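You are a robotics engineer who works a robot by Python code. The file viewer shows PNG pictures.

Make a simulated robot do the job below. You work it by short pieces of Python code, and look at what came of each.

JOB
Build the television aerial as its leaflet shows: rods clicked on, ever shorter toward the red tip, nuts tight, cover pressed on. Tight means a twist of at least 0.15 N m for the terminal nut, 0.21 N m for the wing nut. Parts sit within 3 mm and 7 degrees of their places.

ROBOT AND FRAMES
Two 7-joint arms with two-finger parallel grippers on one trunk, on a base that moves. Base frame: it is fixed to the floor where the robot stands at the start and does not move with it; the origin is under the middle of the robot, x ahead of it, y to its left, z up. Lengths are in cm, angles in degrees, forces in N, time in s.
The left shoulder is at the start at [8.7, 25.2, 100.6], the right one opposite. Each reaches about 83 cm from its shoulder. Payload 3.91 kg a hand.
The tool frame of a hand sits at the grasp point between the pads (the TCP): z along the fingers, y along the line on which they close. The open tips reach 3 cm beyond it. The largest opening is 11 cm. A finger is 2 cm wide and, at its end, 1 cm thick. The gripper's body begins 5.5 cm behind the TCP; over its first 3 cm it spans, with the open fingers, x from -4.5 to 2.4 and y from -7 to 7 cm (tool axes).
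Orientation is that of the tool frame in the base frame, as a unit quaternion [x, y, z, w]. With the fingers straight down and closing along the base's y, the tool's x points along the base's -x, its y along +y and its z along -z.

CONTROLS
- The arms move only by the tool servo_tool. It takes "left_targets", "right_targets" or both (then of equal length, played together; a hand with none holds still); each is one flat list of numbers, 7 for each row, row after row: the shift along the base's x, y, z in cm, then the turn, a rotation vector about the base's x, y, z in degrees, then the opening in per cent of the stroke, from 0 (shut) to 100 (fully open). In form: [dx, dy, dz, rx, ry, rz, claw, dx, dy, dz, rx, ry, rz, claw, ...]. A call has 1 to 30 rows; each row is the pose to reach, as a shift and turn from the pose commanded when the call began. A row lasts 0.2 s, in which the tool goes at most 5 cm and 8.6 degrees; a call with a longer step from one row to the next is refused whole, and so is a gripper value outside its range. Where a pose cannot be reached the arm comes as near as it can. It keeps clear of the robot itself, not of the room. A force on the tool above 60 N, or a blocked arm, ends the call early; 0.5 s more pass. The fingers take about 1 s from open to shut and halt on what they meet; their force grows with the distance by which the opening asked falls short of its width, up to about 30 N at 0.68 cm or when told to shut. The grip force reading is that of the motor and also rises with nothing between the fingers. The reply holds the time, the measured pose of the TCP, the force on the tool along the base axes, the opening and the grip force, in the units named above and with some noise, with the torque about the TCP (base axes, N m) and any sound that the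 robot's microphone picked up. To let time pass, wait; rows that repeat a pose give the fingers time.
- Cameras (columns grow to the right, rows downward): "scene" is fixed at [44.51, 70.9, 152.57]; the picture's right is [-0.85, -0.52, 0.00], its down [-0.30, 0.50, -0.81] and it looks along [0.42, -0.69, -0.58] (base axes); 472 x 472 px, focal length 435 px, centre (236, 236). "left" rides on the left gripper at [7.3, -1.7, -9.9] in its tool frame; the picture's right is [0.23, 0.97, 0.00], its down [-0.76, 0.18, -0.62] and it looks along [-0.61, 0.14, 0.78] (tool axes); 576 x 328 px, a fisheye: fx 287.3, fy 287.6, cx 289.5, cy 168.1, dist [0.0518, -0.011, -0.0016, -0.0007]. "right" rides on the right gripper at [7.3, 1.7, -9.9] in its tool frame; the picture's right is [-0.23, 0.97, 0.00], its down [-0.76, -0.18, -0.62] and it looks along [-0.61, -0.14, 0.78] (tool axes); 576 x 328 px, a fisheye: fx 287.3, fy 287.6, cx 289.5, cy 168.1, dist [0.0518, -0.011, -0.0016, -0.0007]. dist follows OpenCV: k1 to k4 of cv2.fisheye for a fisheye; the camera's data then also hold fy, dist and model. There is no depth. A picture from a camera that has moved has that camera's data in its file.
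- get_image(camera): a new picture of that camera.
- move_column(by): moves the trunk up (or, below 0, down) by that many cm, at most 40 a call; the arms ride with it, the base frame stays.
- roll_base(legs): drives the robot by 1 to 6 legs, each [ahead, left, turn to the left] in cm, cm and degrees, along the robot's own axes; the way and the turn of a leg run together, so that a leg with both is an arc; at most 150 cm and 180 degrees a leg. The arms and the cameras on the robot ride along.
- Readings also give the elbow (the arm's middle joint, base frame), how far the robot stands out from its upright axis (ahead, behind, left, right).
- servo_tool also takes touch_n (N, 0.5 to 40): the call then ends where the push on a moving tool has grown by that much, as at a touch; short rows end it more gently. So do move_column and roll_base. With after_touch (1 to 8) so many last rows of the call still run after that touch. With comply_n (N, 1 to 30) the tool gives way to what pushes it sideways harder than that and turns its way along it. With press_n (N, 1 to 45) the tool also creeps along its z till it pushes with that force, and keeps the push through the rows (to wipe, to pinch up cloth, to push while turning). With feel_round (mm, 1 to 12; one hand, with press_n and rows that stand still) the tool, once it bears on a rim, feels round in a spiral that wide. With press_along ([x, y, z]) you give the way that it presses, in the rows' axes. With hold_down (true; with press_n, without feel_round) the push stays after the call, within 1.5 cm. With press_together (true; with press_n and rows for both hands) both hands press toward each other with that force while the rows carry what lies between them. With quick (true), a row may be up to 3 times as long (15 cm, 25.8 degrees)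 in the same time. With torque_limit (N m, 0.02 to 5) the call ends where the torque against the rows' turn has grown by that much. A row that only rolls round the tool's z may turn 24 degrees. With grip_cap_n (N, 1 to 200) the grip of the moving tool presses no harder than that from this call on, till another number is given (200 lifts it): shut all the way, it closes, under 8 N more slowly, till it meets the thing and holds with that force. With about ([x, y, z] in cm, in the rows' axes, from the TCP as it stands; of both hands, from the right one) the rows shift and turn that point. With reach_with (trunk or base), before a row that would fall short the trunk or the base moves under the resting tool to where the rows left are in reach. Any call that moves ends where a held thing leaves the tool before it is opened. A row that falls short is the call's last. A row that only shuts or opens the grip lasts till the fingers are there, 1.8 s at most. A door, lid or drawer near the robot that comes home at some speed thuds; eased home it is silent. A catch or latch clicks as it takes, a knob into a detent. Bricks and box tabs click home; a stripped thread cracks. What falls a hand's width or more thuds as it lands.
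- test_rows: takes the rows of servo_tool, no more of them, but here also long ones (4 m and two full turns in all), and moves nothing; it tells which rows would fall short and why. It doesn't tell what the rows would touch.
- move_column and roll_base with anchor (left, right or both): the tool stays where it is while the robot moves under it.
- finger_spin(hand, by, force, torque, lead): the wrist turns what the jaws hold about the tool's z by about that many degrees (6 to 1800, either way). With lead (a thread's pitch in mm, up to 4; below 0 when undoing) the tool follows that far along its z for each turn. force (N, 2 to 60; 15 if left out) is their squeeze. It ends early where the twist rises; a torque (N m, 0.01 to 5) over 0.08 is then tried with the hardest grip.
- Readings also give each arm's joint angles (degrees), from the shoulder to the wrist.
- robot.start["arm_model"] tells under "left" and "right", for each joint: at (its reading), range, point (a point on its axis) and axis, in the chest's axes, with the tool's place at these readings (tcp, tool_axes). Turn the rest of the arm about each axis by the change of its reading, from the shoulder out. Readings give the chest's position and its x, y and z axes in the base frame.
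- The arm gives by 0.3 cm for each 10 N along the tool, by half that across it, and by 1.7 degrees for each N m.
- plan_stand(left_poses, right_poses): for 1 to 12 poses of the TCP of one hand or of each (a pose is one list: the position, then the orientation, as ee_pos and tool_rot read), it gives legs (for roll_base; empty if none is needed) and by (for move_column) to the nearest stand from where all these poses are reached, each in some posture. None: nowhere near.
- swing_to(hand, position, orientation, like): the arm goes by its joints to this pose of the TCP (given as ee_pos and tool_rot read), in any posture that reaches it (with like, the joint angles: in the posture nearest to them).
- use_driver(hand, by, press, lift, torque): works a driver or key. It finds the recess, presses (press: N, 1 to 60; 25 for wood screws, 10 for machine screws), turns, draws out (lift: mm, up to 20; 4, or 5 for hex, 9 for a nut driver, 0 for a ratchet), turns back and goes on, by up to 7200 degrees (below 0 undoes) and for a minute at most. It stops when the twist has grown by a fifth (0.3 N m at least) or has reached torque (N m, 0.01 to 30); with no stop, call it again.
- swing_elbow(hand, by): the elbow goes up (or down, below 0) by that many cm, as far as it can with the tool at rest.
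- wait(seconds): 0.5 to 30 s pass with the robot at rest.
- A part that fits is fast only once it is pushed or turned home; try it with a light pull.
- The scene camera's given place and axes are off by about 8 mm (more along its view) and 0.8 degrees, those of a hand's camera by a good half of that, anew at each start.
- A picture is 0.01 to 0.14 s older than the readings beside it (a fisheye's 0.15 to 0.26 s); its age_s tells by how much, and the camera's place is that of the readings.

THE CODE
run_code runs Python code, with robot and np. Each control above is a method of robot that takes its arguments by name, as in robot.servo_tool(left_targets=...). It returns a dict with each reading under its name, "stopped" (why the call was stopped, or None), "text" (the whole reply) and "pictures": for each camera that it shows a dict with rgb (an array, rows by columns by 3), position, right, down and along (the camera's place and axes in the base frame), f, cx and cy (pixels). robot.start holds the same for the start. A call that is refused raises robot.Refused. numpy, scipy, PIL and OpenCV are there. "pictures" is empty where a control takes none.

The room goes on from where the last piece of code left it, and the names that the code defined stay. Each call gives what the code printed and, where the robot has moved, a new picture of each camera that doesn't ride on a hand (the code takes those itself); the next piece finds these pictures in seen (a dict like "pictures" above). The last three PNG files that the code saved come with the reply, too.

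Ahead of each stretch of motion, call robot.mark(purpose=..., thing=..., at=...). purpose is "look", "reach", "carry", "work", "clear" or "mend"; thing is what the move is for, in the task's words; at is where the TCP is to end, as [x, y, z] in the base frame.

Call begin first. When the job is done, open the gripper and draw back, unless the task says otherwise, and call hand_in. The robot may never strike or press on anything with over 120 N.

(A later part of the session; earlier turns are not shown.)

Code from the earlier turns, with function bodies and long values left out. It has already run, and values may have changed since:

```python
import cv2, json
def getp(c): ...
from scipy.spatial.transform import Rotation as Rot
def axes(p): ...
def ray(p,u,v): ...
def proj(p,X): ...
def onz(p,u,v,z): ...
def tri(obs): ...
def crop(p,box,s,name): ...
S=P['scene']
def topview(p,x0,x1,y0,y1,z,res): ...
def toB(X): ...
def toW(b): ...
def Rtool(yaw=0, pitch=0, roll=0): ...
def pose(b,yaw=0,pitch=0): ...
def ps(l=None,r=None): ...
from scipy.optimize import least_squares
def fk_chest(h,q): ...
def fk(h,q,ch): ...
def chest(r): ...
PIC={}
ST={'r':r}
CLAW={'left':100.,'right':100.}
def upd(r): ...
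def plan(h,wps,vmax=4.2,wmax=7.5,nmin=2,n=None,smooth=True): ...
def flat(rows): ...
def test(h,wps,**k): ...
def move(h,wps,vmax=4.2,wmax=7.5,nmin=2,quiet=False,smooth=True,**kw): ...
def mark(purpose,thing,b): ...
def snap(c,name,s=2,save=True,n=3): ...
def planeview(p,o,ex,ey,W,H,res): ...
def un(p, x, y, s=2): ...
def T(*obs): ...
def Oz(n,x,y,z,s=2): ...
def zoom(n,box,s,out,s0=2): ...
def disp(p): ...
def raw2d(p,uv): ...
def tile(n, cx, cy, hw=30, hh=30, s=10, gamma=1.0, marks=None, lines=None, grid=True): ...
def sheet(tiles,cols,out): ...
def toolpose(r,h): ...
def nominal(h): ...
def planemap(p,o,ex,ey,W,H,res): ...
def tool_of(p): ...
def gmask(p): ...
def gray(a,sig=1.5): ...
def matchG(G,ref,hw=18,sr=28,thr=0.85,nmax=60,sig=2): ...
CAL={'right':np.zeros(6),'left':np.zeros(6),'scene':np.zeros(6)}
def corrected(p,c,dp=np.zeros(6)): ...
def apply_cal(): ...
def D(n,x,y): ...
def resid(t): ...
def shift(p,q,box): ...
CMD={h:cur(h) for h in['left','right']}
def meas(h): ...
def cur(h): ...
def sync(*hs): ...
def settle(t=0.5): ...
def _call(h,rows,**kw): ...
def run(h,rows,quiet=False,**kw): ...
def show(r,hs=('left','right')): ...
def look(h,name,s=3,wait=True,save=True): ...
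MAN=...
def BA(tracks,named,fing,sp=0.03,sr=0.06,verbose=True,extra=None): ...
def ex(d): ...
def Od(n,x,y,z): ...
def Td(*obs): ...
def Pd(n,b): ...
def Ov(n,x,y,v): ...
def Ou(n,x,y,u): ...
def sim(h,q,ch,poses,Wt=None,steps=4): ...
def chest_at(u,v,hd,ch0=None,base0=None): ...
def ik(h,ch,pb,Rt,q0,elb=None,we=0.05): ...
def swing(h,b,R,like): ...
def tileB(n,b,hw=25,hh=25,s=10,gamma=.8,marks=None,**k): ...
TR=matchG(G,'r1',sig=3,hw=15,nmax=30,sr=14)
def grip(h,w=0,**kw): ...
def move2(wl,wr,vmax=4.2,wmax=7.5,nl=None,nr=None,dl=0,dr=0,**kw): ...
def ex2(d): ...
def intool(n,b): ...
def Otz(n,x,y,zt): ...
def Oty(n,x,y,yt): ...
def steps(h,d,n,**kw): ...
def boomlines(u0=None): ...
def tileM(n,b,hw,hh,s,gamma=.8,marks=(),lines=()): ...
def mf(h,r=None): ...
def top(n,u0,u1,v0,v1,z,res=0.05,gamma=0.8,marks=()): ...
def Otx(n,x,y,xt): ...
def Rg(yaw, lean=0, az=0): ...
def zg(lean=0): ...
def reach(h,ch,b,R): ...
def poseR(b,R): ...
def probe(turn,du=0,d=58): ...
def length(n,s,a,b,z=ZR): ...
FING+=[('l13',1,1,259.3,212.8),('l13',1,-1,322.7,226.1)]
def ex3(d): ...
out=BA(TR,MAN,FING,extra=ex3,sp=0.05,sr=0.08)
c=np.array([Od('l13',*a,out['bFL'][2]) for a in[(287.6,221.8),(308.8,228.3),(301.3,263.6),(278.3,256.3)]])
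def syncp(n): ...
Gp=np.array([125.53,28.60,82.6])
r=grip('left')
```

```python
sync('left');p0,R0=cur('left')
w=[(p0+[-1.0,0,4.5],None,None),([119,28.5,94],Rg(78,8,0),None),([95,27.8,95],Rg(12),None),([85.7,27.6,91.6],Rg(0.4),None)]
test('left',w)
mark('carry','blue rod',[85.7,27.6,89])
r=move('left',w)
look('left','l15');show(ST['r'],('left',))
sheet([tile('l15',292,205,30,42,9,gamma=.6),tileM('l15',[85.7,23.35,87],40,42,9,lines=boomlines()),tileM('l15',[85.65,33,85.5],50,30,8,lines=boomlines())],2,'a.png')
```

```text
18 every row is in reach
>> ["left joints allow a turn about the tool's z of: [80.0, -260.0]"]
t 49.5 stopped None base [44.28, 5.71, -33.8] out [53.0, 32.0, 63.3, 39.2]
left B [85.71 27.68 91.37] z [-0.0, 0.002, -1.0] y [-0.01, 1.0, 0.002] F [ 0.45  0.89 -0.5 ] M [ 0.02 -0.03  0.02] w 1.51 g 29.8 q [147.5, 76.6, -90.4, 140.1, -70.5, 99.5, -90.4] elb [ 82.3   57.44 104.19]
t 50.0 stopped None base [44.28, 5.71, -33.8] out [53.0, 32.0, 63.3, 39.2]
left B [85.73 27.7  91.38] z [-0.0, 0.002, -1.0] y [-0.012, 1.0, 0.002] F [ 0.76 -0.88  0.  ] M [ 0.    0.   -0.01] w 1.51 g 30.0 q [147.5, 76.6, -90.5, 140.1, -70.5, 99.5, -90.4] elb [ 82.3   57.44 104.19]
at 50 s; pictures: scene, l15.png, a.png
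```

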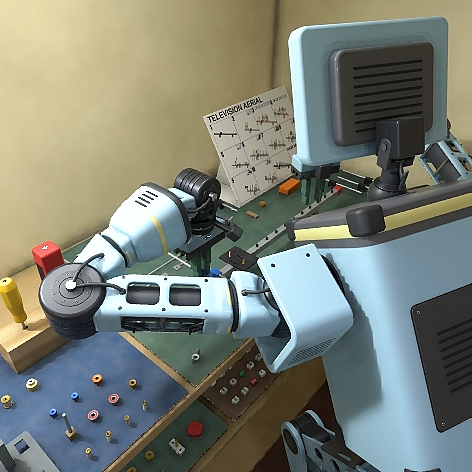

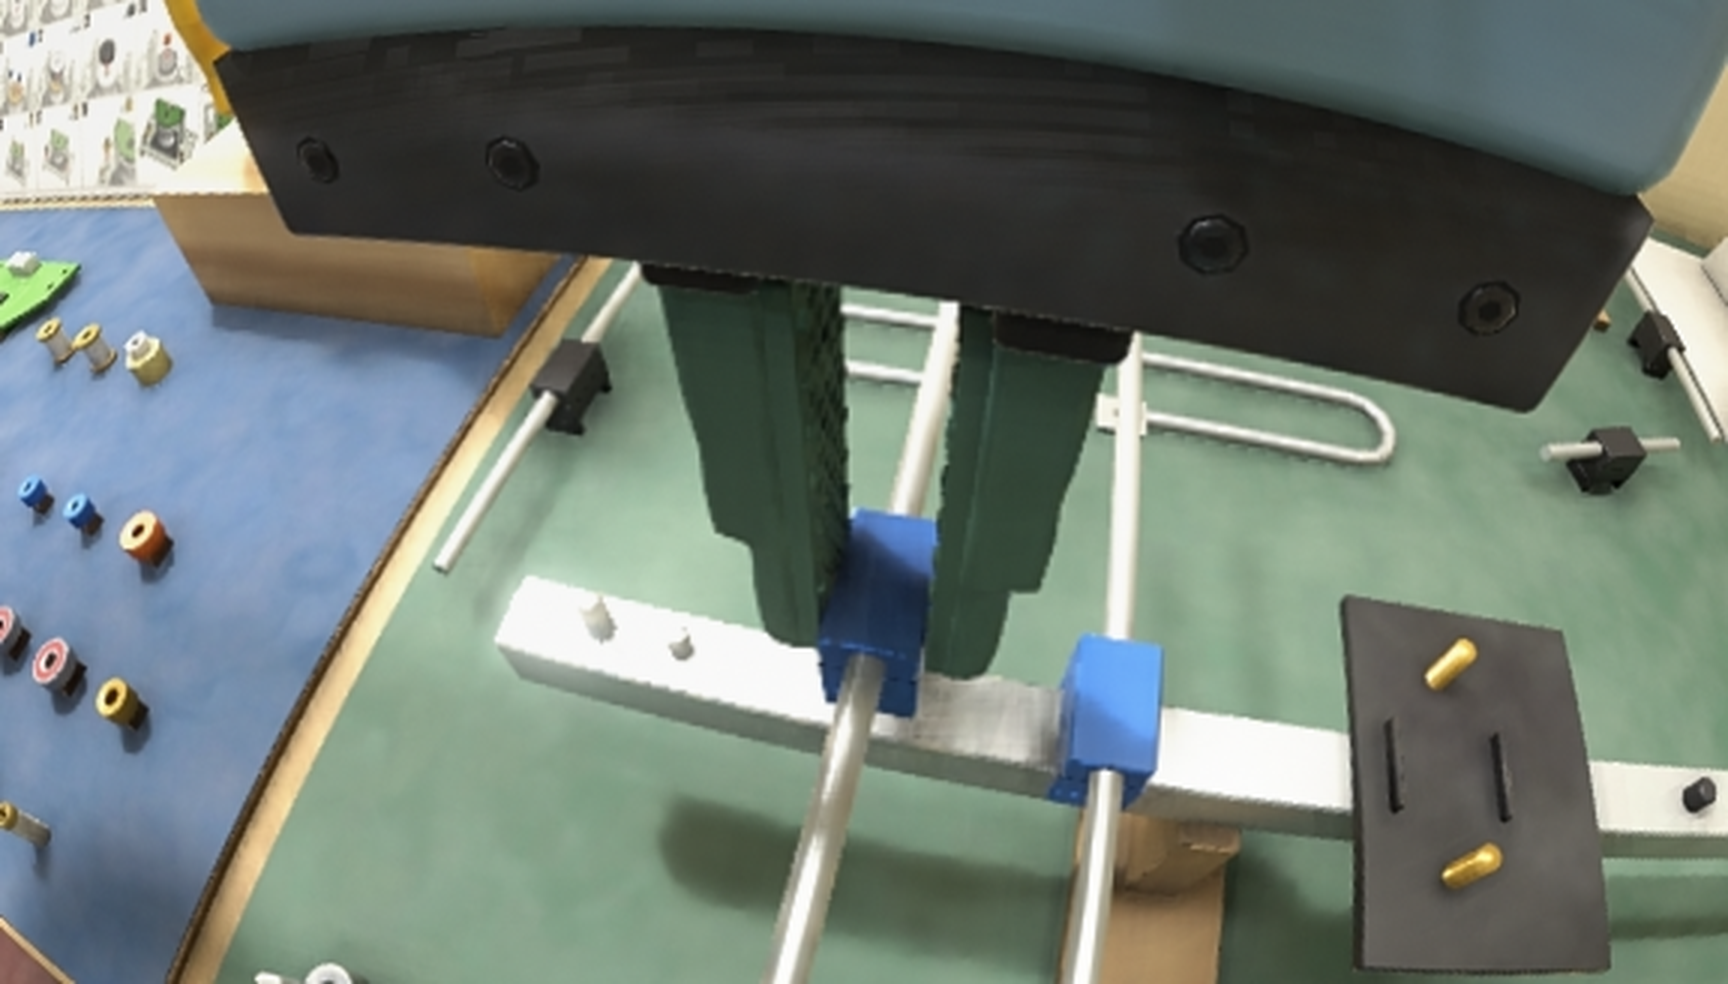

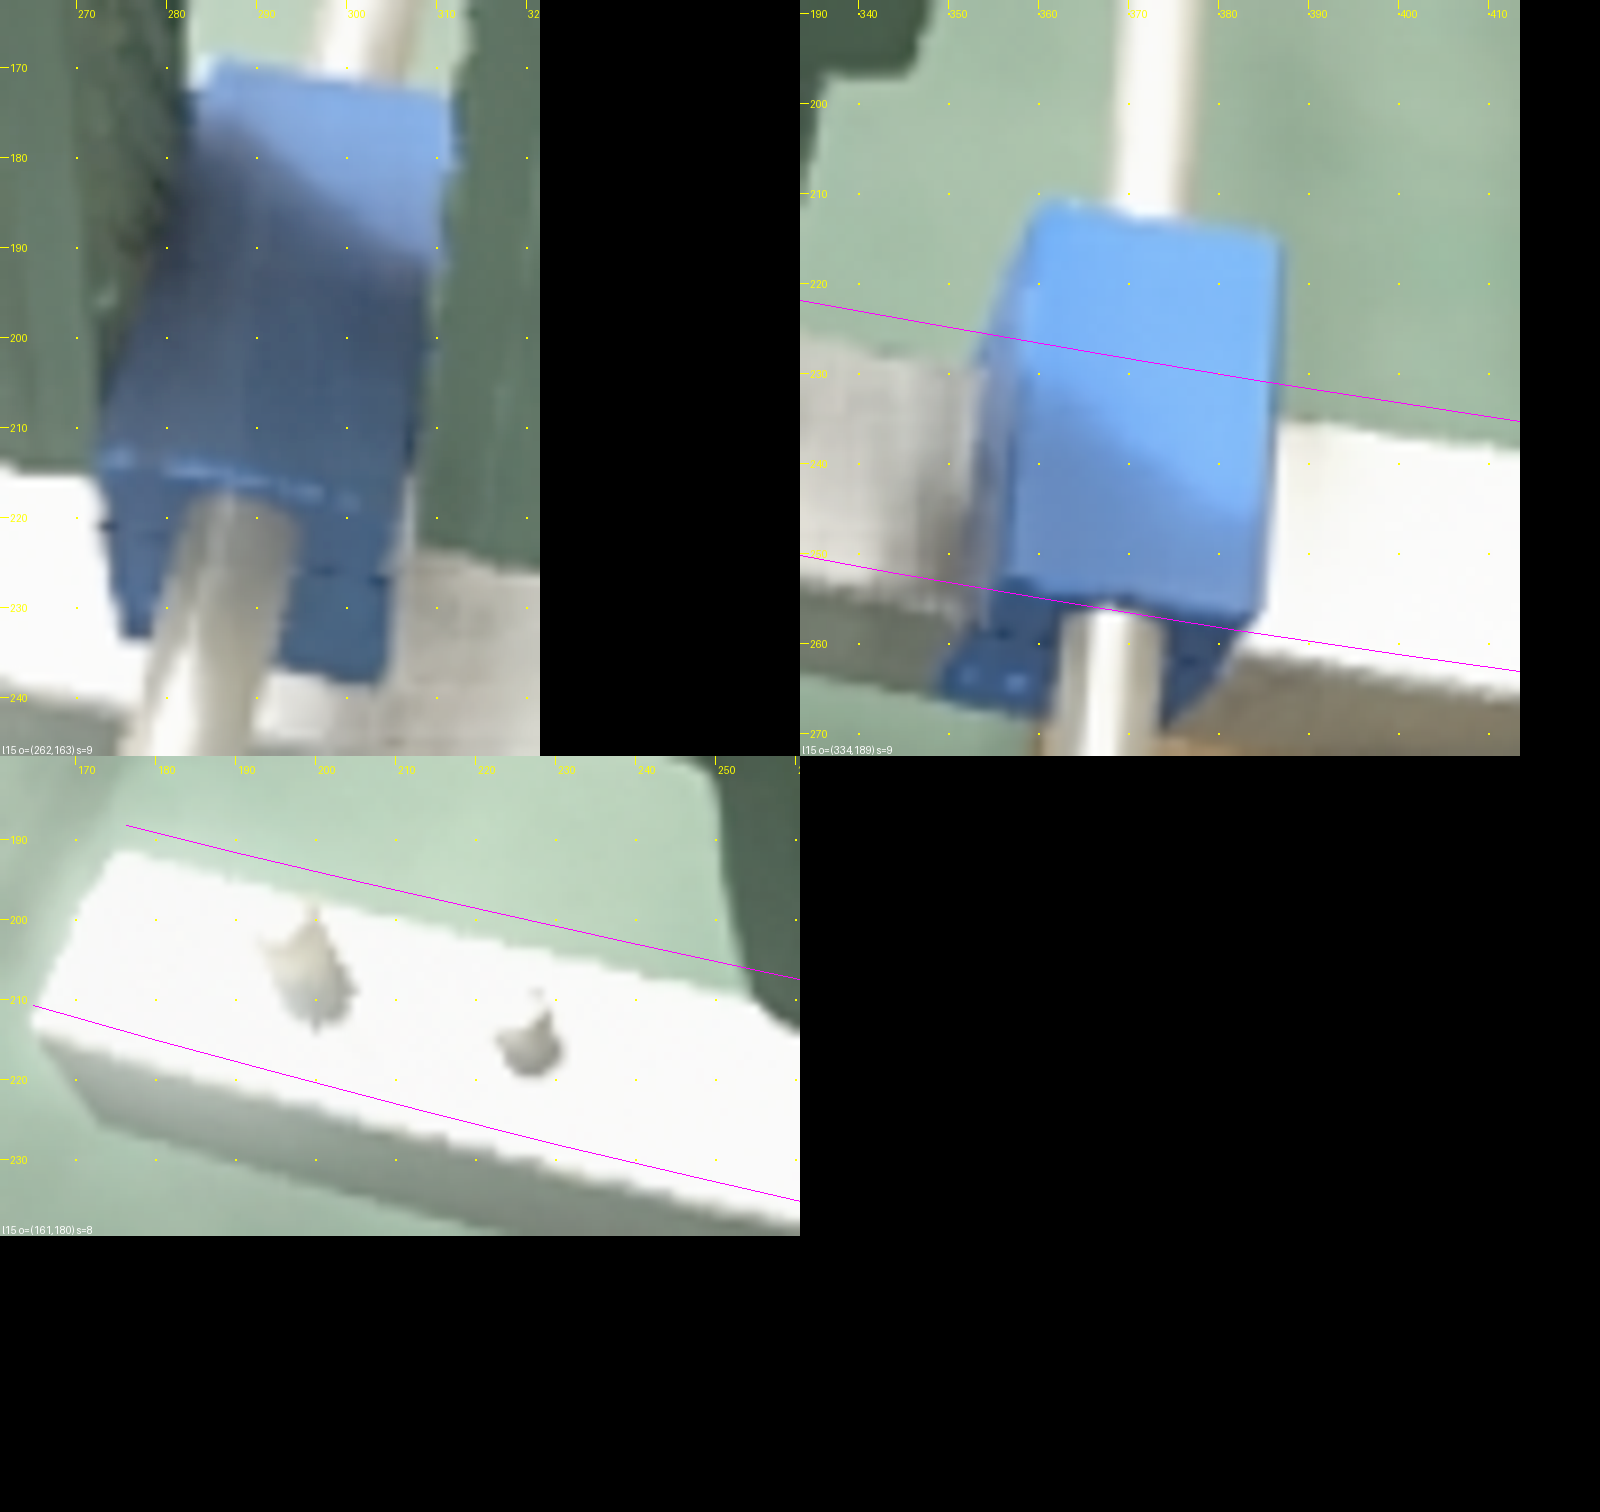

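```python
print(toB(tool_of(PIC['l15'])[0]))
for zt_ in(1.85,1.96,2.1):
    c=np.array([Otz('l15',*q,zt_) for q in[(285.5,168.5),(311.8,172.8),(307,218.8),(272.2,212.5)]]);print(zt_,c.ravel(),c.mean(0),[Otz('l15',*q,zt_+2.2) for q in[(275,233.7),(304.3,238.6)]])
for z in(86.85,86.95,87.05):
    c=np.array([Od('l15',*q,z) for q in[(360,210.3),(387,214.7),(385,256.8),(357.3,253)]]);print(z,c.ravel(),c.mean(0))
for z in(85.25,85.35): print(z,Od('l15',175,191,z),Od('l15',164.5,213.5,z),Od('l15',400,236.3,z),Od('l15',400,263.3,z),Od('l15',240,206,z),Od('l15',240,233.3,z))
sheet([tileB('l15',out[k],12,12,16,marks=[out[k]]) for k in['pFL','pFR','pNL','pNR','postF','postN','peg3']],4,'a.png')
```

```text
[85.67 27.74 91.47]
1.85 [-1.18  0.73  1.85 -1.2  -0.59  1.85  1.33 -0.82  1.85  1.36  0.76  1.85] [0.08 0.02 1.85] [array([1.39, 0.71, 4.05]), array([ 1.34, -0.8 ,  4.05])]
1.96 [-1.26  0.75  1.96 -1.28 -0.58  1.96  1.27 -0.81  1.96  1.3   0.78  1.96] [0.01 0.03 1.96] [array([1.35, 0.73, 4.16]), array([ 1.29, -0.8 ,  4.16])]
2.1 [-1.36  0.77  2.1  -1.38 -0.58  2.1   1.2  -0.81  2.1   1.23  0.8   2.1 ] [-0.08  0.05  2.1 ] [array([1.29, 0.75, 4.3 ]), array([ 1.23, -0.79,  4.3 ])]
86.85 [86.94 24.2  86.85 86.97 22.61 86.85 84.41 22.57 86.85 84.36 24.07 86.85] [85.67 23.37 86.85]
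86.95 [86.88 24.22 86.95 86.91 22.64 86.95 84.37 22.6  86.95 84.32 24.09 86.95] [85.62 23.39 86.95]
87.05 [86.82 24.23 87.05 86.85 22.66 87.05 84.32 22.63 87.05 84.27 24.11 87.05] [85.57 23.41 87.05]
85.25 [86.45 36.15 85.25] [84.66 36.08 85.25] [86.57 21.28 85.25] [84.82 21.2  85.25] [86.5  31.41 85.25] [84.7  30.81 85.25]
85.35 [86.4  36.09 85.35] [84.62 36.02 85.35] [86.52 21.31 85.35] [84.78 21.24 85.35] [86.45 31.38 85.35] [84.67 30.78 85.35]
at 50 s; pictures: a.png
```

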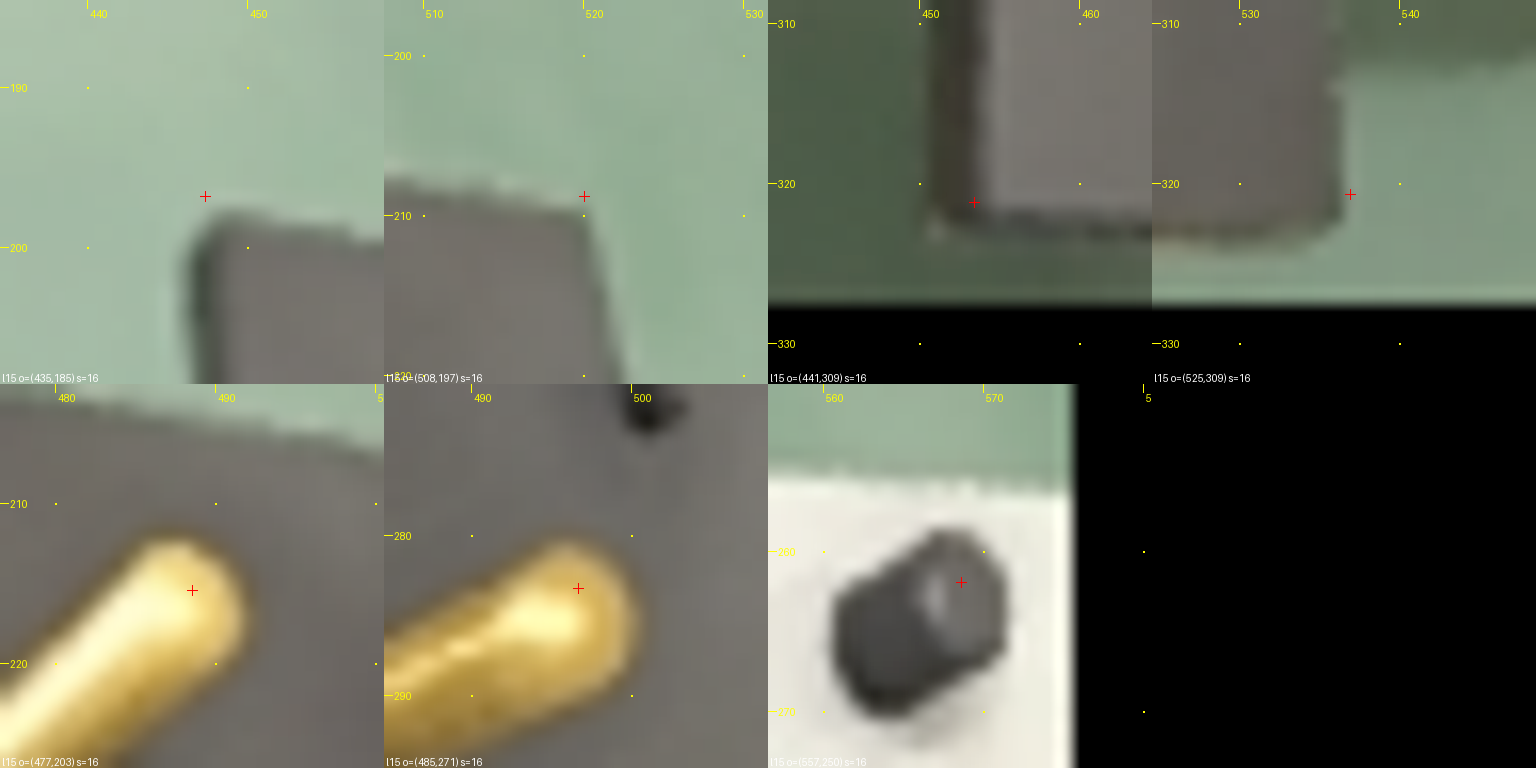

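```python
syncp('l15')
mark('work','blue rod',[85.6,27.6,88.95])
r=move('left',[([85.61,27.61,89.9],Rg(0.4),None)],nmin=3)
look('left','l16',save=False);show(ST['r'],('left',));print(toB(tool_of(PIC['l16'])[0]))
def boomshift(n0,n1,u0,u1,v0,v1,z,res=0.03):
    # where a patch of picture n0 (on the plane z) shows up in the frame of picture n1: returns the shift (du,dv)
    ims=[];ms=[]
    for n in(n0,n1):
        g,m,uv=planemap(PIC[n],[u1,v1,z],[0,-1,0],[-1,0,0],v1-v0,u1-u0,res);ims.append(gray(g,2));ms.append(m)
    w=np.eye(2,3,dtype=np.float32);cc,w=cv2.findTransformECC(ims[0],ims[1],w,cv2.MOTION_TRANSLATION,(3,100,1e-5),None,5)
    return np.array([-w[1,2]*res,-w[0,2]*res]),round(cc,3)
print(boomshift('l15','l16',80.5,91,10.5,19.5,85.7),boomshift('l15','l16',83.5,88,30.8,37,85.35))
```

```text
>> ["left joints allow a turn about the tool's z of: [80.0, -260.0]"]
t 50.8 stopped None base [44.28, 5.71, -33.8] out [53.0, 32.0, 63.4, 39.2]
left B [85.68 27.57 89.81] z [-0.0, 0.002, -1.0] y [-0.004, 1.0, 0.002] F [0.2  0.03 0.3 ] M [-0.03 -0.01  0.01] w 1.51 g 29.9 q [145.2, 77.0, -91.4, 141.1, -73.1, 97.8, -90.7] elb [ 82.64  57.79 103.74]
t 51.3 stopped None base [44.28, 5.71, -33.8] out [53.0, 32.0, 63.4, 39.2]
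left B [85.67 27.57 89.84] z [-0.0, 0.002, -1.0] y [-0.004, 1.0, 0.002] F [0.11 0.53 0.6 ] M [ 0.04 -0.01  0.  ] w 1.51 g 30.1 q [145.3, 77.1, -91.4, 141.2, -73.1, 97.8, -90.7] elb [ 82.64  57.79 103.74]
[85.74 27.64 89.88]
(array([0.02, 0.08], dtype=float32), 0.914) (array([ 0.08, -0.02], dtype=float32), 0.958)
at 51 s; pictures: scene
```

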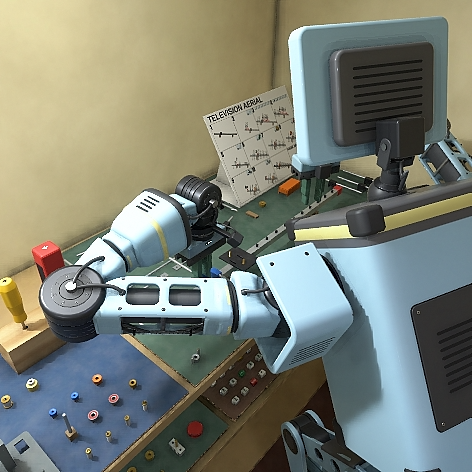

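```python
def press(h,du=0,dv=0,N=18,n=6,**kw):
    d=toW([du,dv,0]);r=run(h,[list(d)+[0,0,0,CLAW[h]]]*n,press_n=N,**kw);print('meanF',mf(h));return r
def pull(h,k=21.,F=3.5):
    f=ST['r'][h+'_ft_force'][2];z0=meas(h)[0][2];up=(f+F)/k
    r=run(h,[[0,0,up*s,0,0,0,CLAW[h]] for s in(0.5,0.9,1,1,1)],quiet=True);print('pull',mf(h),'rose',round(meas(h)[0][2]-z0,2),'z',meas(h)[0][2]);sync(h);return r
r=press('left',-0.06,0)
if 'snap' in r['text']: pull('left')
```

```text
>> ["left joints allow a turn about the tool's z of: [80.0, -260.0]", 'heard: snap']
t 52.8 stopped None base [44.28, 5.71, -33.8] out [52.9, 32.0, 63.4, 39.3]
left B [85.78 27.58 88.84] z [0.006, 0.005, -1.0] y [-0.004, 1.0, 0.004] F [ 0.09  1.23 19.7 ] M [ 0.07  0.04 -0.01] w 1.51 g 29.5 q [143.5, 77.3, -91.9, 141.8, -75.3, 96.7, -90.6] elb [ 82.05  57.87 103.58]
meanF [ 0.38  1.5  13.18]
>> ["left joints allow a turn about the tool's z of: [80.0, -260.0]", 'heard: pop']
pull [ 0.25  0.1  -0.24] rose 0.46 z 89.3
at 54 s; pictures: scene
```

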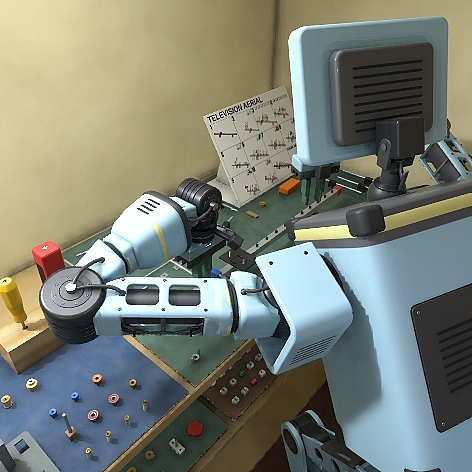

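```python
mark('mend','blue rod',[85.7,27.6,88.9])
r=press('left',0,0,n=5)
def pull(h,k=33.,F=2.0):
    f=ST['r'][h+'_ft_force'][2];z0=meas(h)[0][2];up=(f+F)/k
    r=run(h,[[0,0,up*s,0,0,0,CLAW[h]] for s in(0.6,1,1,1)],quiet=True);print('pull',mf(h),'rose',round(meas(h)[0][2]-z0,2),'z',meas(h)[0][2]);sync(h);return r
if 'snap' in r['text']: pull('left')
```

```text
>> ["left joints allow a turn about the tool's z of: [80.0, -260.0]", 'heard: snap']
t 55.1 stopped None base [44.28, 5.71, -33.8] out [52.9, 32.0, 63.4, 39.3]
left B [85.66 27.63 88.83] z [0.004, 0.0, -1.0] y [-0.004, 1.0, 0.0] F [-0.66  2.02 14.9 ] M [0.04 0.04 0.01] w 1.51 g 30.0 q [142.9, 77.4, -91.2, 141.8, -75.3, 96.8, -90.6] elb [ 82.52  58.02 103.44]
meanF [-0.68  1.2  13.47]
>> ["left joints allow a turn about the tool's z of: [80.0, -260.0]"]
pull [-0.64 -0.24  2.8 ] rose 0.0 z 88.83
at 56 s; pictures: scene
```

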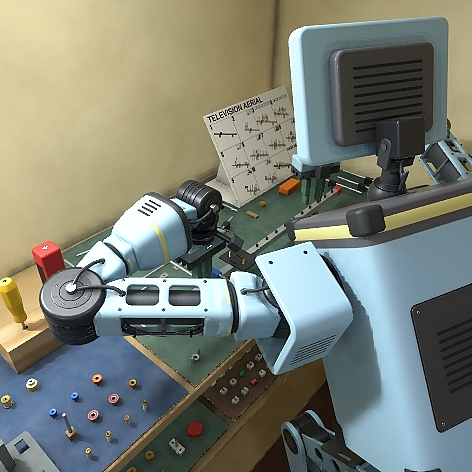

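```python
def tug(h,F=2.8,k=27.):
    f=mf(h)[2];z0=meas(h)[0][2];up=(f+F)/k
    r=run(h,[[0,0,up,0,0,0,CLAW[h]]]*3,quiet=True);print('tug',mf(h),'rose',round(meas(h)[0][2]-z0,2),'z',meas(h)[0][2]);sync(h);return r
r=tug('left')
```

```text
>> ["left joints allow a turn about the tool's z of: [80.0, -260.0]"]
tug [ 1.75  1.67 -2.79] rose 0.0 z 88.83
at 57 s; pictures: scene
```

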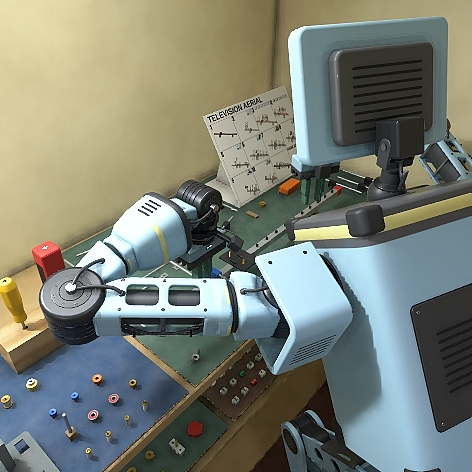

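```python
# calibrate the scene camera on known points
kn=[(out['nut2'],(359,832)),(out['nut1'],(787,607)),(out['tabL'],(491,827)),(out['tabR'],(531,802)),(out['postF'],(687,754)),(out['postN'],(729,777)),(out['pFL'],(656,769)),(out['pFR'],(707,738)),(out['pNR'],(780,774)),(out['pNL'],(728,811)),(out['cFR'],(880,534)),(out['cFL'],(834,563)),(np.array([126.15,28.63,80.88]),(298,703)),(np.array([97.25,41.73,80.88]),(370,925)),(np.array([85.1,-53.05,80.88]),(1106,538))]
def fs(c): 
    p=corrected(S,c);return np.r_[np.concatenate([proj(p,toW(b))-un(S,*q,3) for b,q in kn])/.6,c/.8]
s=least_squares(fs,np.zeros(6),loss='soft_l1');CAL['scene']=s.x;apply_cal();print(s.x,np.abs(s.fun).max())
print('red tip',T(('l12',217,750,3),('l8',616,340,2),('S',188,917,3)))
print('yellow tip',T(('l8',502,305,2),('S',76,985,3)))
print('block NR top',T(('l12',297,835,3),('l8',675,405,2),('S',283,905,3)))
X=T(('l12',217,750,3),('l8',616,340,2))[0]
o_,d=ray(S,*un(S,137,741,3));o_=toB(o_);d=toB(d);t=((X[:2]-o_[:2])@d[:2])/(d[:2]@d[:2]);zt_=(o_+t*d)[2];print('red top',o_+t*d)
print([Oz('S',*q,zt_,3) for q in[(95,748),(150,722),(182,742),(127,770)]])
```

```text
[-0.12  0.89 -0.68 -0.04 -0.15  0.29] 3.0892970389414627
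red tip (array([103.58,  52.32,  85.37]), [0.06, 0.17, 0.16])
yellow tip (array([103.5 ,  60.84,  85.23]), [0.16, 0.16])
block NR top (array([100.12,  47.03,  85.14]), [0.11, 0.35, 0.41])
red top [103.47  52.06 100.94]
[array([104.78,  54.24, 100.94]), array([104.77,  50.41, 100.94]), array([101.2 ,  50.17, 100.94]), array([101.12,  54.03, 100.94])]
at 57 s; pictures: none, as the robot has not moved
```

```python
ch=chest(ST['r'])
RJ=Rg(-180,15,-90)
seq=[([93.2,-42.9,89],Rg(-180)),([93.2,-42.9,82.7],Rg(-180)),([93.2,-42.9,93],Rg(-180)),([85.8,7.9,92],Rg(-180)),([85.8,7.9,89],Rg(-180)),([85.8,5,95],Rg(-180)),([85.1,-44,94],RJ),([85.1,-51,89],RJ),([85.1,-52.4,82.6],RJ),([85.1,-48,94],RJ),([85.8,3.8,92],Rg(-180)),([84.7,-47.6,90],Rg(-180)),([84.7,-47.6,82.7],Rg(-180))]
for o_,s_ in zip(sim('right',ST['r']['right_joint angles'],ch,seq),seq): print(s_[0],*o_)
seq=[([85.7,27.6,94],Rg(0)),([97.25,41.7,89],Rg(-1.4)),([97.25,41.7,82.7],Rg(-1.4)),([97.25,41.7,94],Rg(-1.4)),([85.9,-4.4,94],Rg(0)),([85.9,-4.4,89],Rg(0)),([115.3,17.2,89],Rg(0)),([115.3,17.2,82.7],Rg(0)),([85.9,-8.5,92],Rg(0))]
for o_,s_ in zip(sim('left',ST['r']['left_joint angles'],ch,seq),seq): print(s_[0],*o_)
```

```text
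[93.2, -42.9, 89] [131.11  27.23 -86.2   46.27 -90.77  98.07  -4.76] [ 63.13 -37.38 103.74] 0.0 [-39.9 -34.2]
[93.2, -42.9, 82.7] [125.46  28.5  -87.09  48.81 -91.91  92.17  -3.63] [ 62.75 -37.96 100.64] 0.0 [-38.  -37.6]
[93.2, -42.9, 93] [134.78  25.35 -85.81  42.45 -90.31 101.71  -6.53] [ 63.65 -36.5  105.79] 0.0 [-37.9 -36.5]
[85.8, 7.9, 92] [135.7   -7.83 -82.28  84.21 -80.49  97.19  69.42] [ 72.33 -19.54 106.67] 0.0 [-38.2 -19.5]
[85.8, 7.9, 89] [133.09  -7.5  -84.74  85.77 -82.77  94.76  70.01] [ 72.54 -19.82 105.08] 0.0 [-19.8 -19.7]
[85.8, 5, 95] [137.89  -3.8  -79.95  85.46 -78.21  99.94  67.47] [ 71.53 -21.73 108.1 ] 0.0 [-21.7 -20.4]
[85.1, -44, 94] [137.52  43.46 -88.53  79.19 -98.22 104.05   9.3 ] [ 55.1  -42.74 106.05] 0.0 [-42.8 -22.9]
[85.1, -51, 89] [ 132.97   45.18  -90.55   69.42 -101.79   96.22   -1.16] [ 54.56 -43.35 103.81] 0.0 [-43.4 -43. ]
[85.1, -52.4, 82.6] [ 127.08   45.68  -92.04   67.89 -103.61   89.16   -1.55] [ 54.48 -43.56 101.11] 0.0 [-43.6 -43.5]
[85.1, -48, 94] [137.52  43.88 -89.09  72.41 -99.73 102.39   2.08] [ 54.89 -42.86 105.99] 0.0 [-43.6 -42.9]
[85.8, 3.8, 92] [134.46  -1.55 -81.54  88.74 -81.11  98.3   67.7 ] [ 71.54 -23.14 106.11] 0.0 [-42.9 -23.1]
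[84.7, -47.6, 90] [130.6   45.02 -83.11  66.42 -90.86 101.07  -2.38] [ 54.69 -43.35 103.15] 0.0 [-43.5 -24.4]
[84.7, -47.6, 82.7] [123.75  46.35 -84.64  68.77 -92.59  93.39  -1.62] [ 54.12 -43.73 100.02] 0.0 [-43.7 -43.5]
[85.7, 27.6, 94] [148.68  75.51 -86.37 138.1  -66.29 102.71 -90.62] [ 82.62  57.27 105.07] 0.0 [57.3 57.6]
[97.25, 41.7, 89] [ 141.92   92.19  -92.25  117.07  -84.03  102.89 -131.91] [ 75.57  62.47 100.84] 0.0 [58.2 62.5]
[97.25, 41.7, 82.7] [ 136.52   93.77  -98.28  118.67  -89.34   92.76 -132.51] [ 74.81  62.84 100.19] 0.0 [62.6 62.9]
[97.25, 41.7, 94] [ 146.04   89.53  -87.82  114.18  -80.12  110.58 -131.03] [ 76.74  61.82 101.72] 0.0 [61.8 62.8]
[85.9, -4.4, 94] [143.4   16.14 -89.76  97.78 -72.22  92.81 -73.97] [ 91.6   25.83 110.58] 0.0 [25.8 61.5]
[85.9, -4.4, 89] [139.29  16.56 -93.1  100.57 -76.83  88.47 -72.6 ] [ 92.28  25.79 108.14] 0.0 [25.8 25.9]
[115.3, 17.2, 89] [ 136.41   38.66  -96.45   64.13  -82.53   94.09 -130.82] [ 93.03  38.42 105.42] 0.0 [26.9 39. ]
[115.3, 17.2, 82.7] [ 130.88   39.55  -97.85   66.01  -84.42   87.68 -130.01] [ 93.27  38.79 102.66] 0.0 [38.6 38.8]
[85.9, -8.5, 92] [141.08   9.42 -91.01  90.09 -74.62  91.53 -75.34] [ 90.85  21.92 109.38] 0.0 [21.9 38.9]
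at 57 s; pictures: none, as the robot has not moved
```

```python
def release(h,w=2.6): return run(h,[[0,0,-0.08,0,0,0,w/11*100]],quiet=True)
sync('left','right')
mark('clear','blue rod',[85.7,27.6,94])
release('left');p0,_=cur('left')
mark('reach','longest black rod',[93.2,-42.9,82.75])
wl=[(p0+[0,0,4.5],None,None),([92,36,94],None,None),([97.25,41.73,90],Rg(-1.4),None)]
wr=[([90,-36,95],Rg(-185),None),([93.2,-42.9,88.5],Rg(-180.3),2.6)]
r=move2(wl,wr)
look('right','r17');look('left','l17',wait=False);show(ST['r'])
```

```text
>> ["left joints allow a turn about the tool's z of: [80.0, -260.0]"]
>> ["left joints allow a turn about the tool's z of: [40.0, -300.0]", "right joints allow a turn about the tool's z of: [170.0, -160.0]"]
t 60.4 stopped None base [44.28, 5.71, -33.8] out [78.8, 32.0, 64.9, 44.6]
left B [97.37 41.63 90.37] z [-0.004, -0.002, -1.0] y [0.02, 1.0, -0.002] F [-0.27  0.36 -0.8 ] M [-0.02  0.02  0.02] w 2.63 g 0.0 q [137.9, 91.4, -85.7, 116.5, -82.5, 104.9, -131.2] elb [ 76.1   62.23 100.6 ]
right B [ 93.04 -43.03  88.34] z [0.004, 0.004, -1.0] y [0.0, -1.0, -0.004] F [-1.09  0.42  0.2 ] M [-0.03  0.02  0.  ] w 2.63 g 0.0 q [131.2, 28.3, -87.3, 47.7, -89.8, 97.2, -4.4] elb [ 62.75 -37.74 103.4 ]
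t 60.9 stopped None base [44.28, 5.71, -33.8] out [78.8, 32.0, 64.9, 44.7]
left B [97.36 41.63 90.37] z [-0.004, -0.002, -1.0] y [0.02, 1.0, -0.002] F [ 0.31 -0.05  0.  ] M [-0.02  0.03  0.02] w 2.63 g 0.0 q [137.9, 91.4, -85.7, 116.5, -82.4, 104.9, -131.2] elb [ 76.1   62.23 100.6 ]
right B [ 93.01 -43.01  88.35] z [0.004, 0.002, -1.0] y [0.0, -1.0, -0.002] F [ 0.05  0.31 -0.4 ] M [ 0.    0.   -0.02] w 2.63 g 0.1 q [131.2, 28.4, -87.3, 47.9, -89.8, 97.2, -4.2] elb [ 62.8  -37.66 103.59]
at 61 s; pictures: scene, r17.png, l17.png
```

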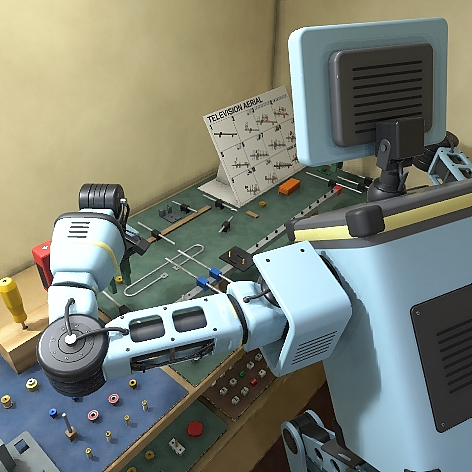

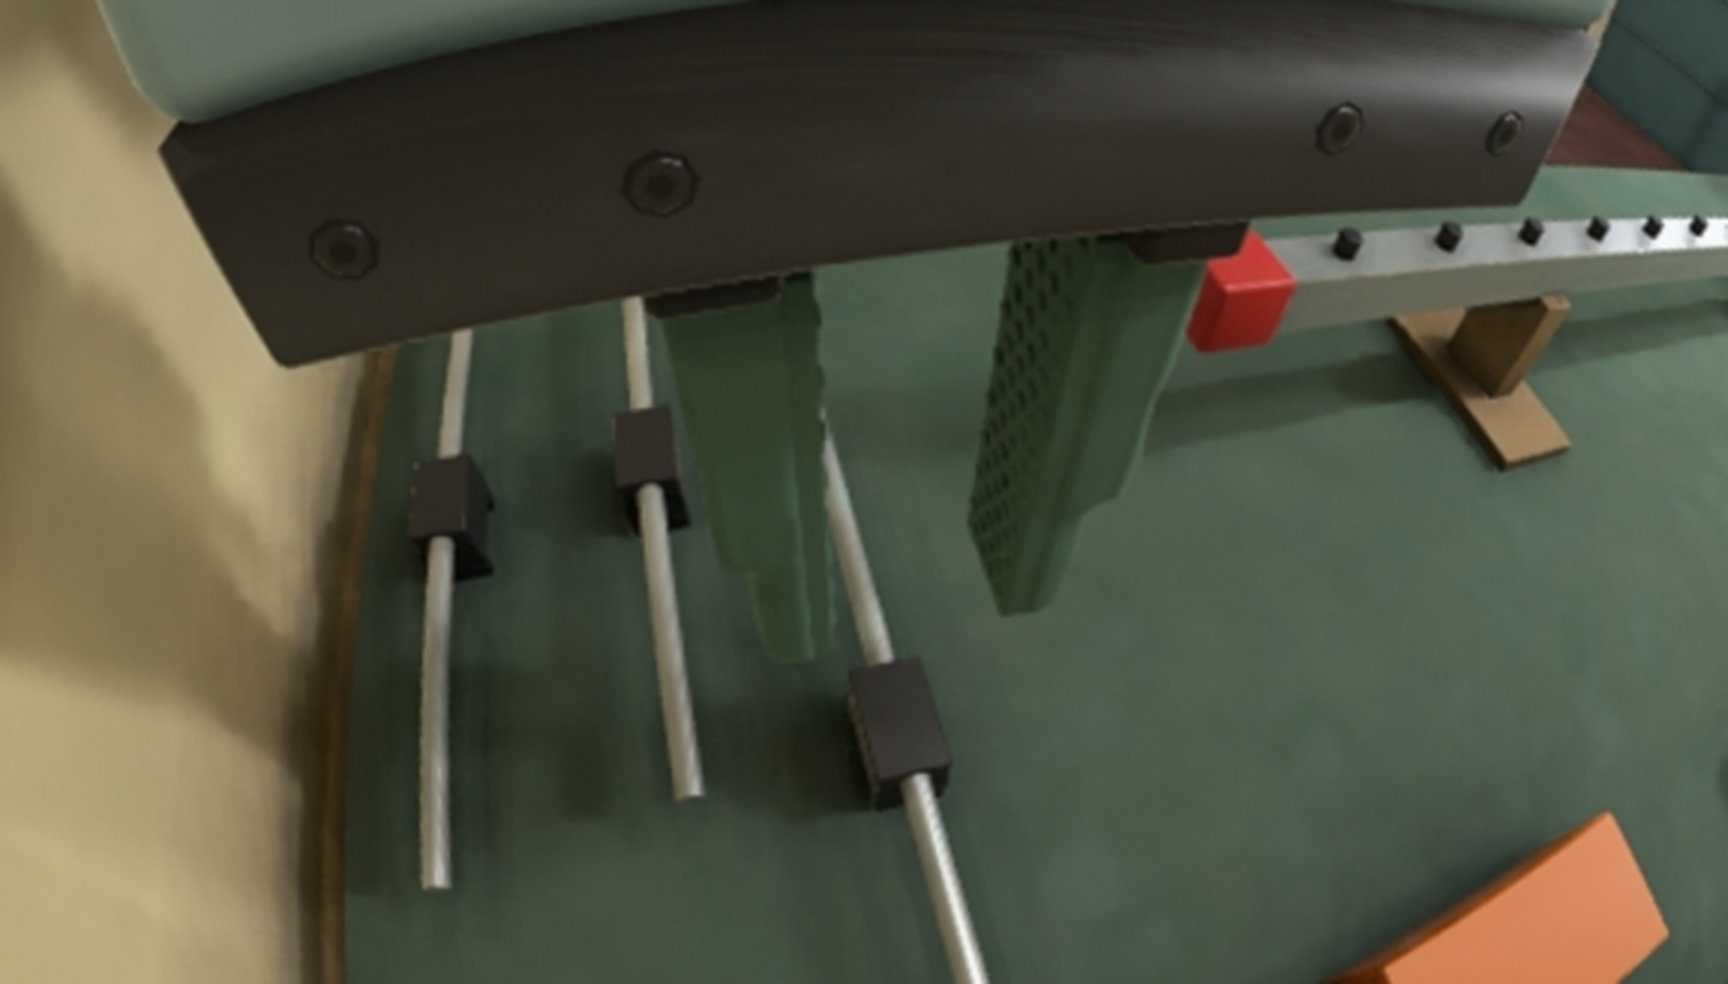

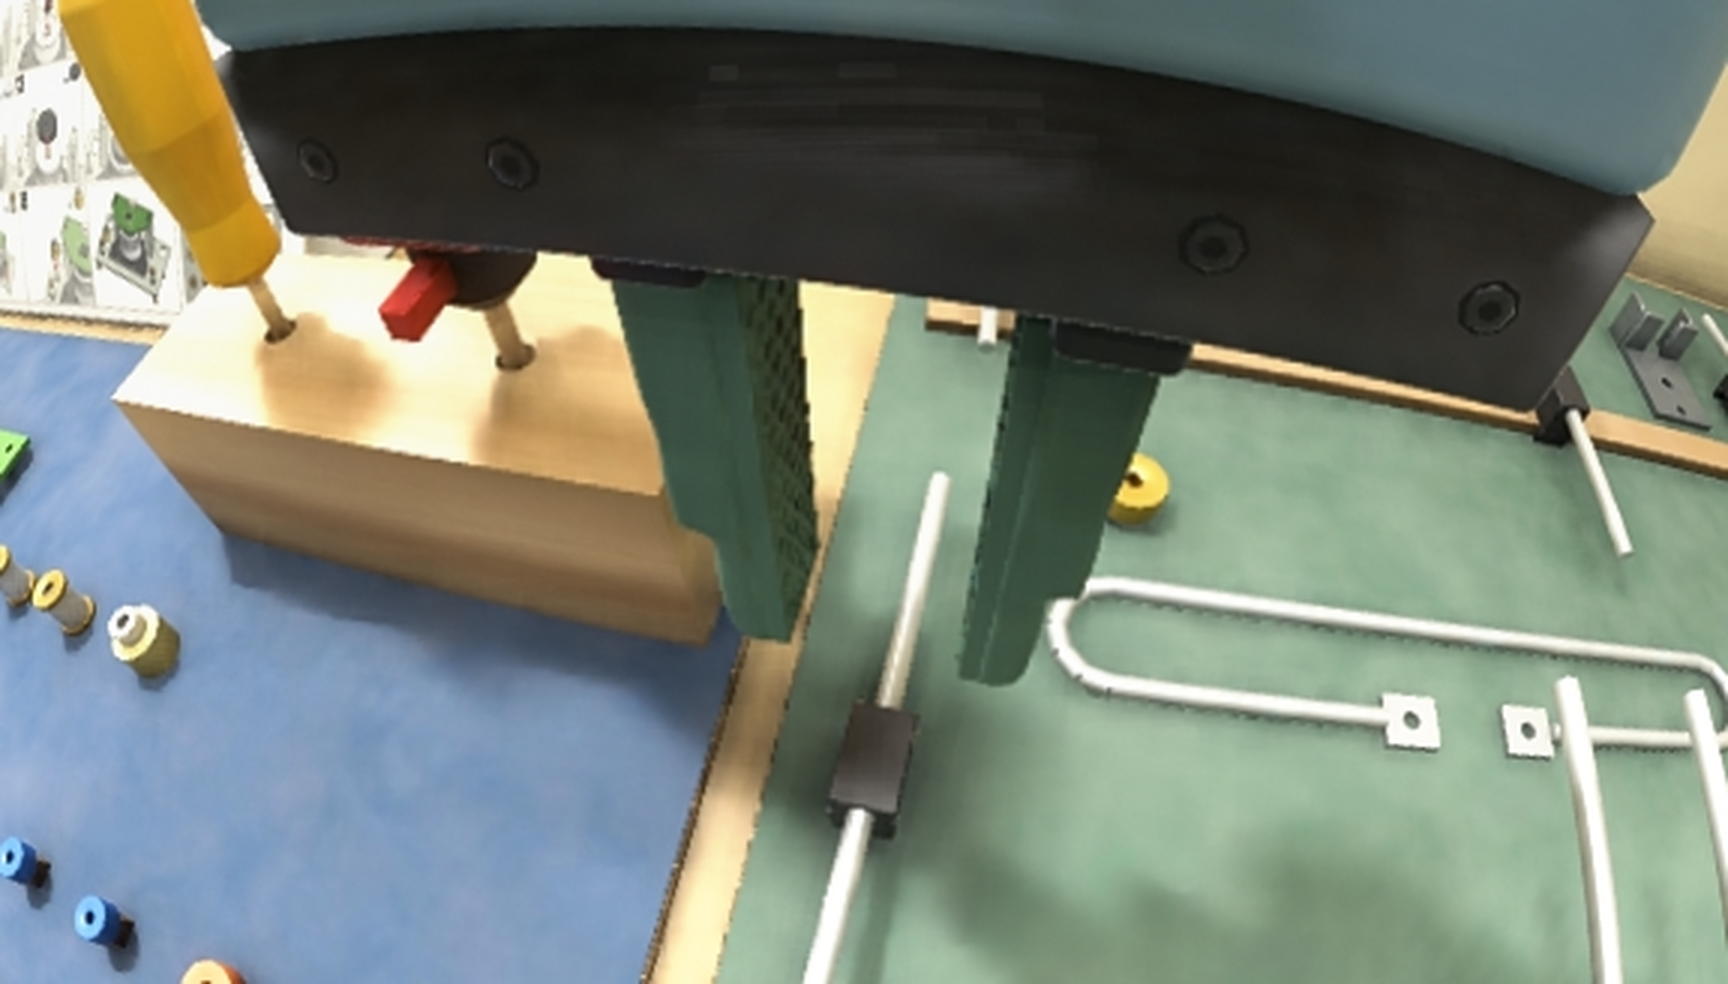

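```python
ZT=80.88
def cliprect(c,yaw,z=None,L=2.54,W=1.57):
    a=np.radians(yaw);e1=np.array([np.cos(a),np.sin(a),0]);e2=np.array([-np.sin(a),np.cos(a),0]);c=np.array([c[0],c[1],ZT if z is None else z])
    return [c+e1*L/2*i+e2*W/2*j for i,j in[(1,1),(1,-1),(-1,-1),(-1,1)]]
def topc(n,c,yaw=0,z=None,h=3,res=0.01,gamma=.55):
    z=ZT if z is None else z
    return top(n,c[0]-h,c[0]+h,c[1]-h,c[1]+h,z,res,gamma,marks=cliprect(c,yaw,z))
def rodline(n,c,yaw,z=None,s0=1.8,s1=8,both=True):
    # fit the bright rod's centre line near a guess; returns lateral offset at the clip and yaw
    z=ZT-0.45 if z is None else z;a=np.radians(yaw);e1=np.array([np.cos(a),np.sin(a),0]);e2=np.array([-np.sin(a),np.cos(a),0]);p=PIC[n];m=gmask(p);g=p['rgb'].astype(np.float32)
    S_=[];T_=[]
    for s in np.r_[np.arange(s0,s1,.25),-np.arange(s0,s1,.25)]:
        t=np.arange(-.9,.9,.02);uv=proj(p,toW(np.array([c[0],c[1],z])+s*e1+t[:,None]*e2)).astype(np.float32)
        if uv.min()<1 or uv[:,0].max()>574 or uv[:,1].max()>326 or not m[uv[:,1].astype(int),uv[:,0].astype(int)].all(): continue
        q=cv2.remap(g,uv[None,:,0],uv[None,:,1],cv2.INTER_LINEAR)[0];k=q[:,0]/(q[:,1]+1);bg=np.median(np.r_[k[:12],k[-12:]]);k=k-bg
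        if k.max()<0.12: continue
        i=np.where(k>k.max()*.5)[0]
        if not 18<len(i)<45: continue
        S_.append(s);T_.append((t[i[0]]+t[i[-1]])/2)
    if len(S_)<6: return None
    A=np.polyfit(S_,T_,1);return round(A[1],2),round(yaw+np.degrees(A[0]),2),len(S_),(min(S_),max(S_))
sheet([topc('r17',[93.3,-42.9]),topc('r17',[84.8,-47.6]),topc('r17',[85.3,-53.1]),topc('l17',[97.25,41.73],-1.4)],2,'a.png')
print(rodline('r17',[93.3,-42.9],0),rodline('r17',[84.8,-47.6],0),rodline('r17',[85.3,-53.1],0),rodline('l17',[97.25,41.73],-1.4))
print(toB(tool_of(PIC['r17'])[0]),toB(tool_of(PIC['l17'])[0]))
```

```text
(np.float64(-0.09), np.float64(0.53), 15, (np.float64(1.8), np.float64(5.299999999999997))) (np.float64(-0.11), np.float64(1.15), 7, (np.float64(6.299999999999996), np.float64(7.7999999999999945))) (np.float64(-0.16), np.float64(0.23), 44, (np.float64(-6.299999999999996), np.float64(7.7999999999999945))) (np.float64(-0.13), np.float64(-1.92), 15, (np.float64(-5.049999999999997), np.float64(1.8)))
[ 92.96 -42.97  88.43] [97.26 41.52 90.3 ]
at 61 s; pictures: a.png
```

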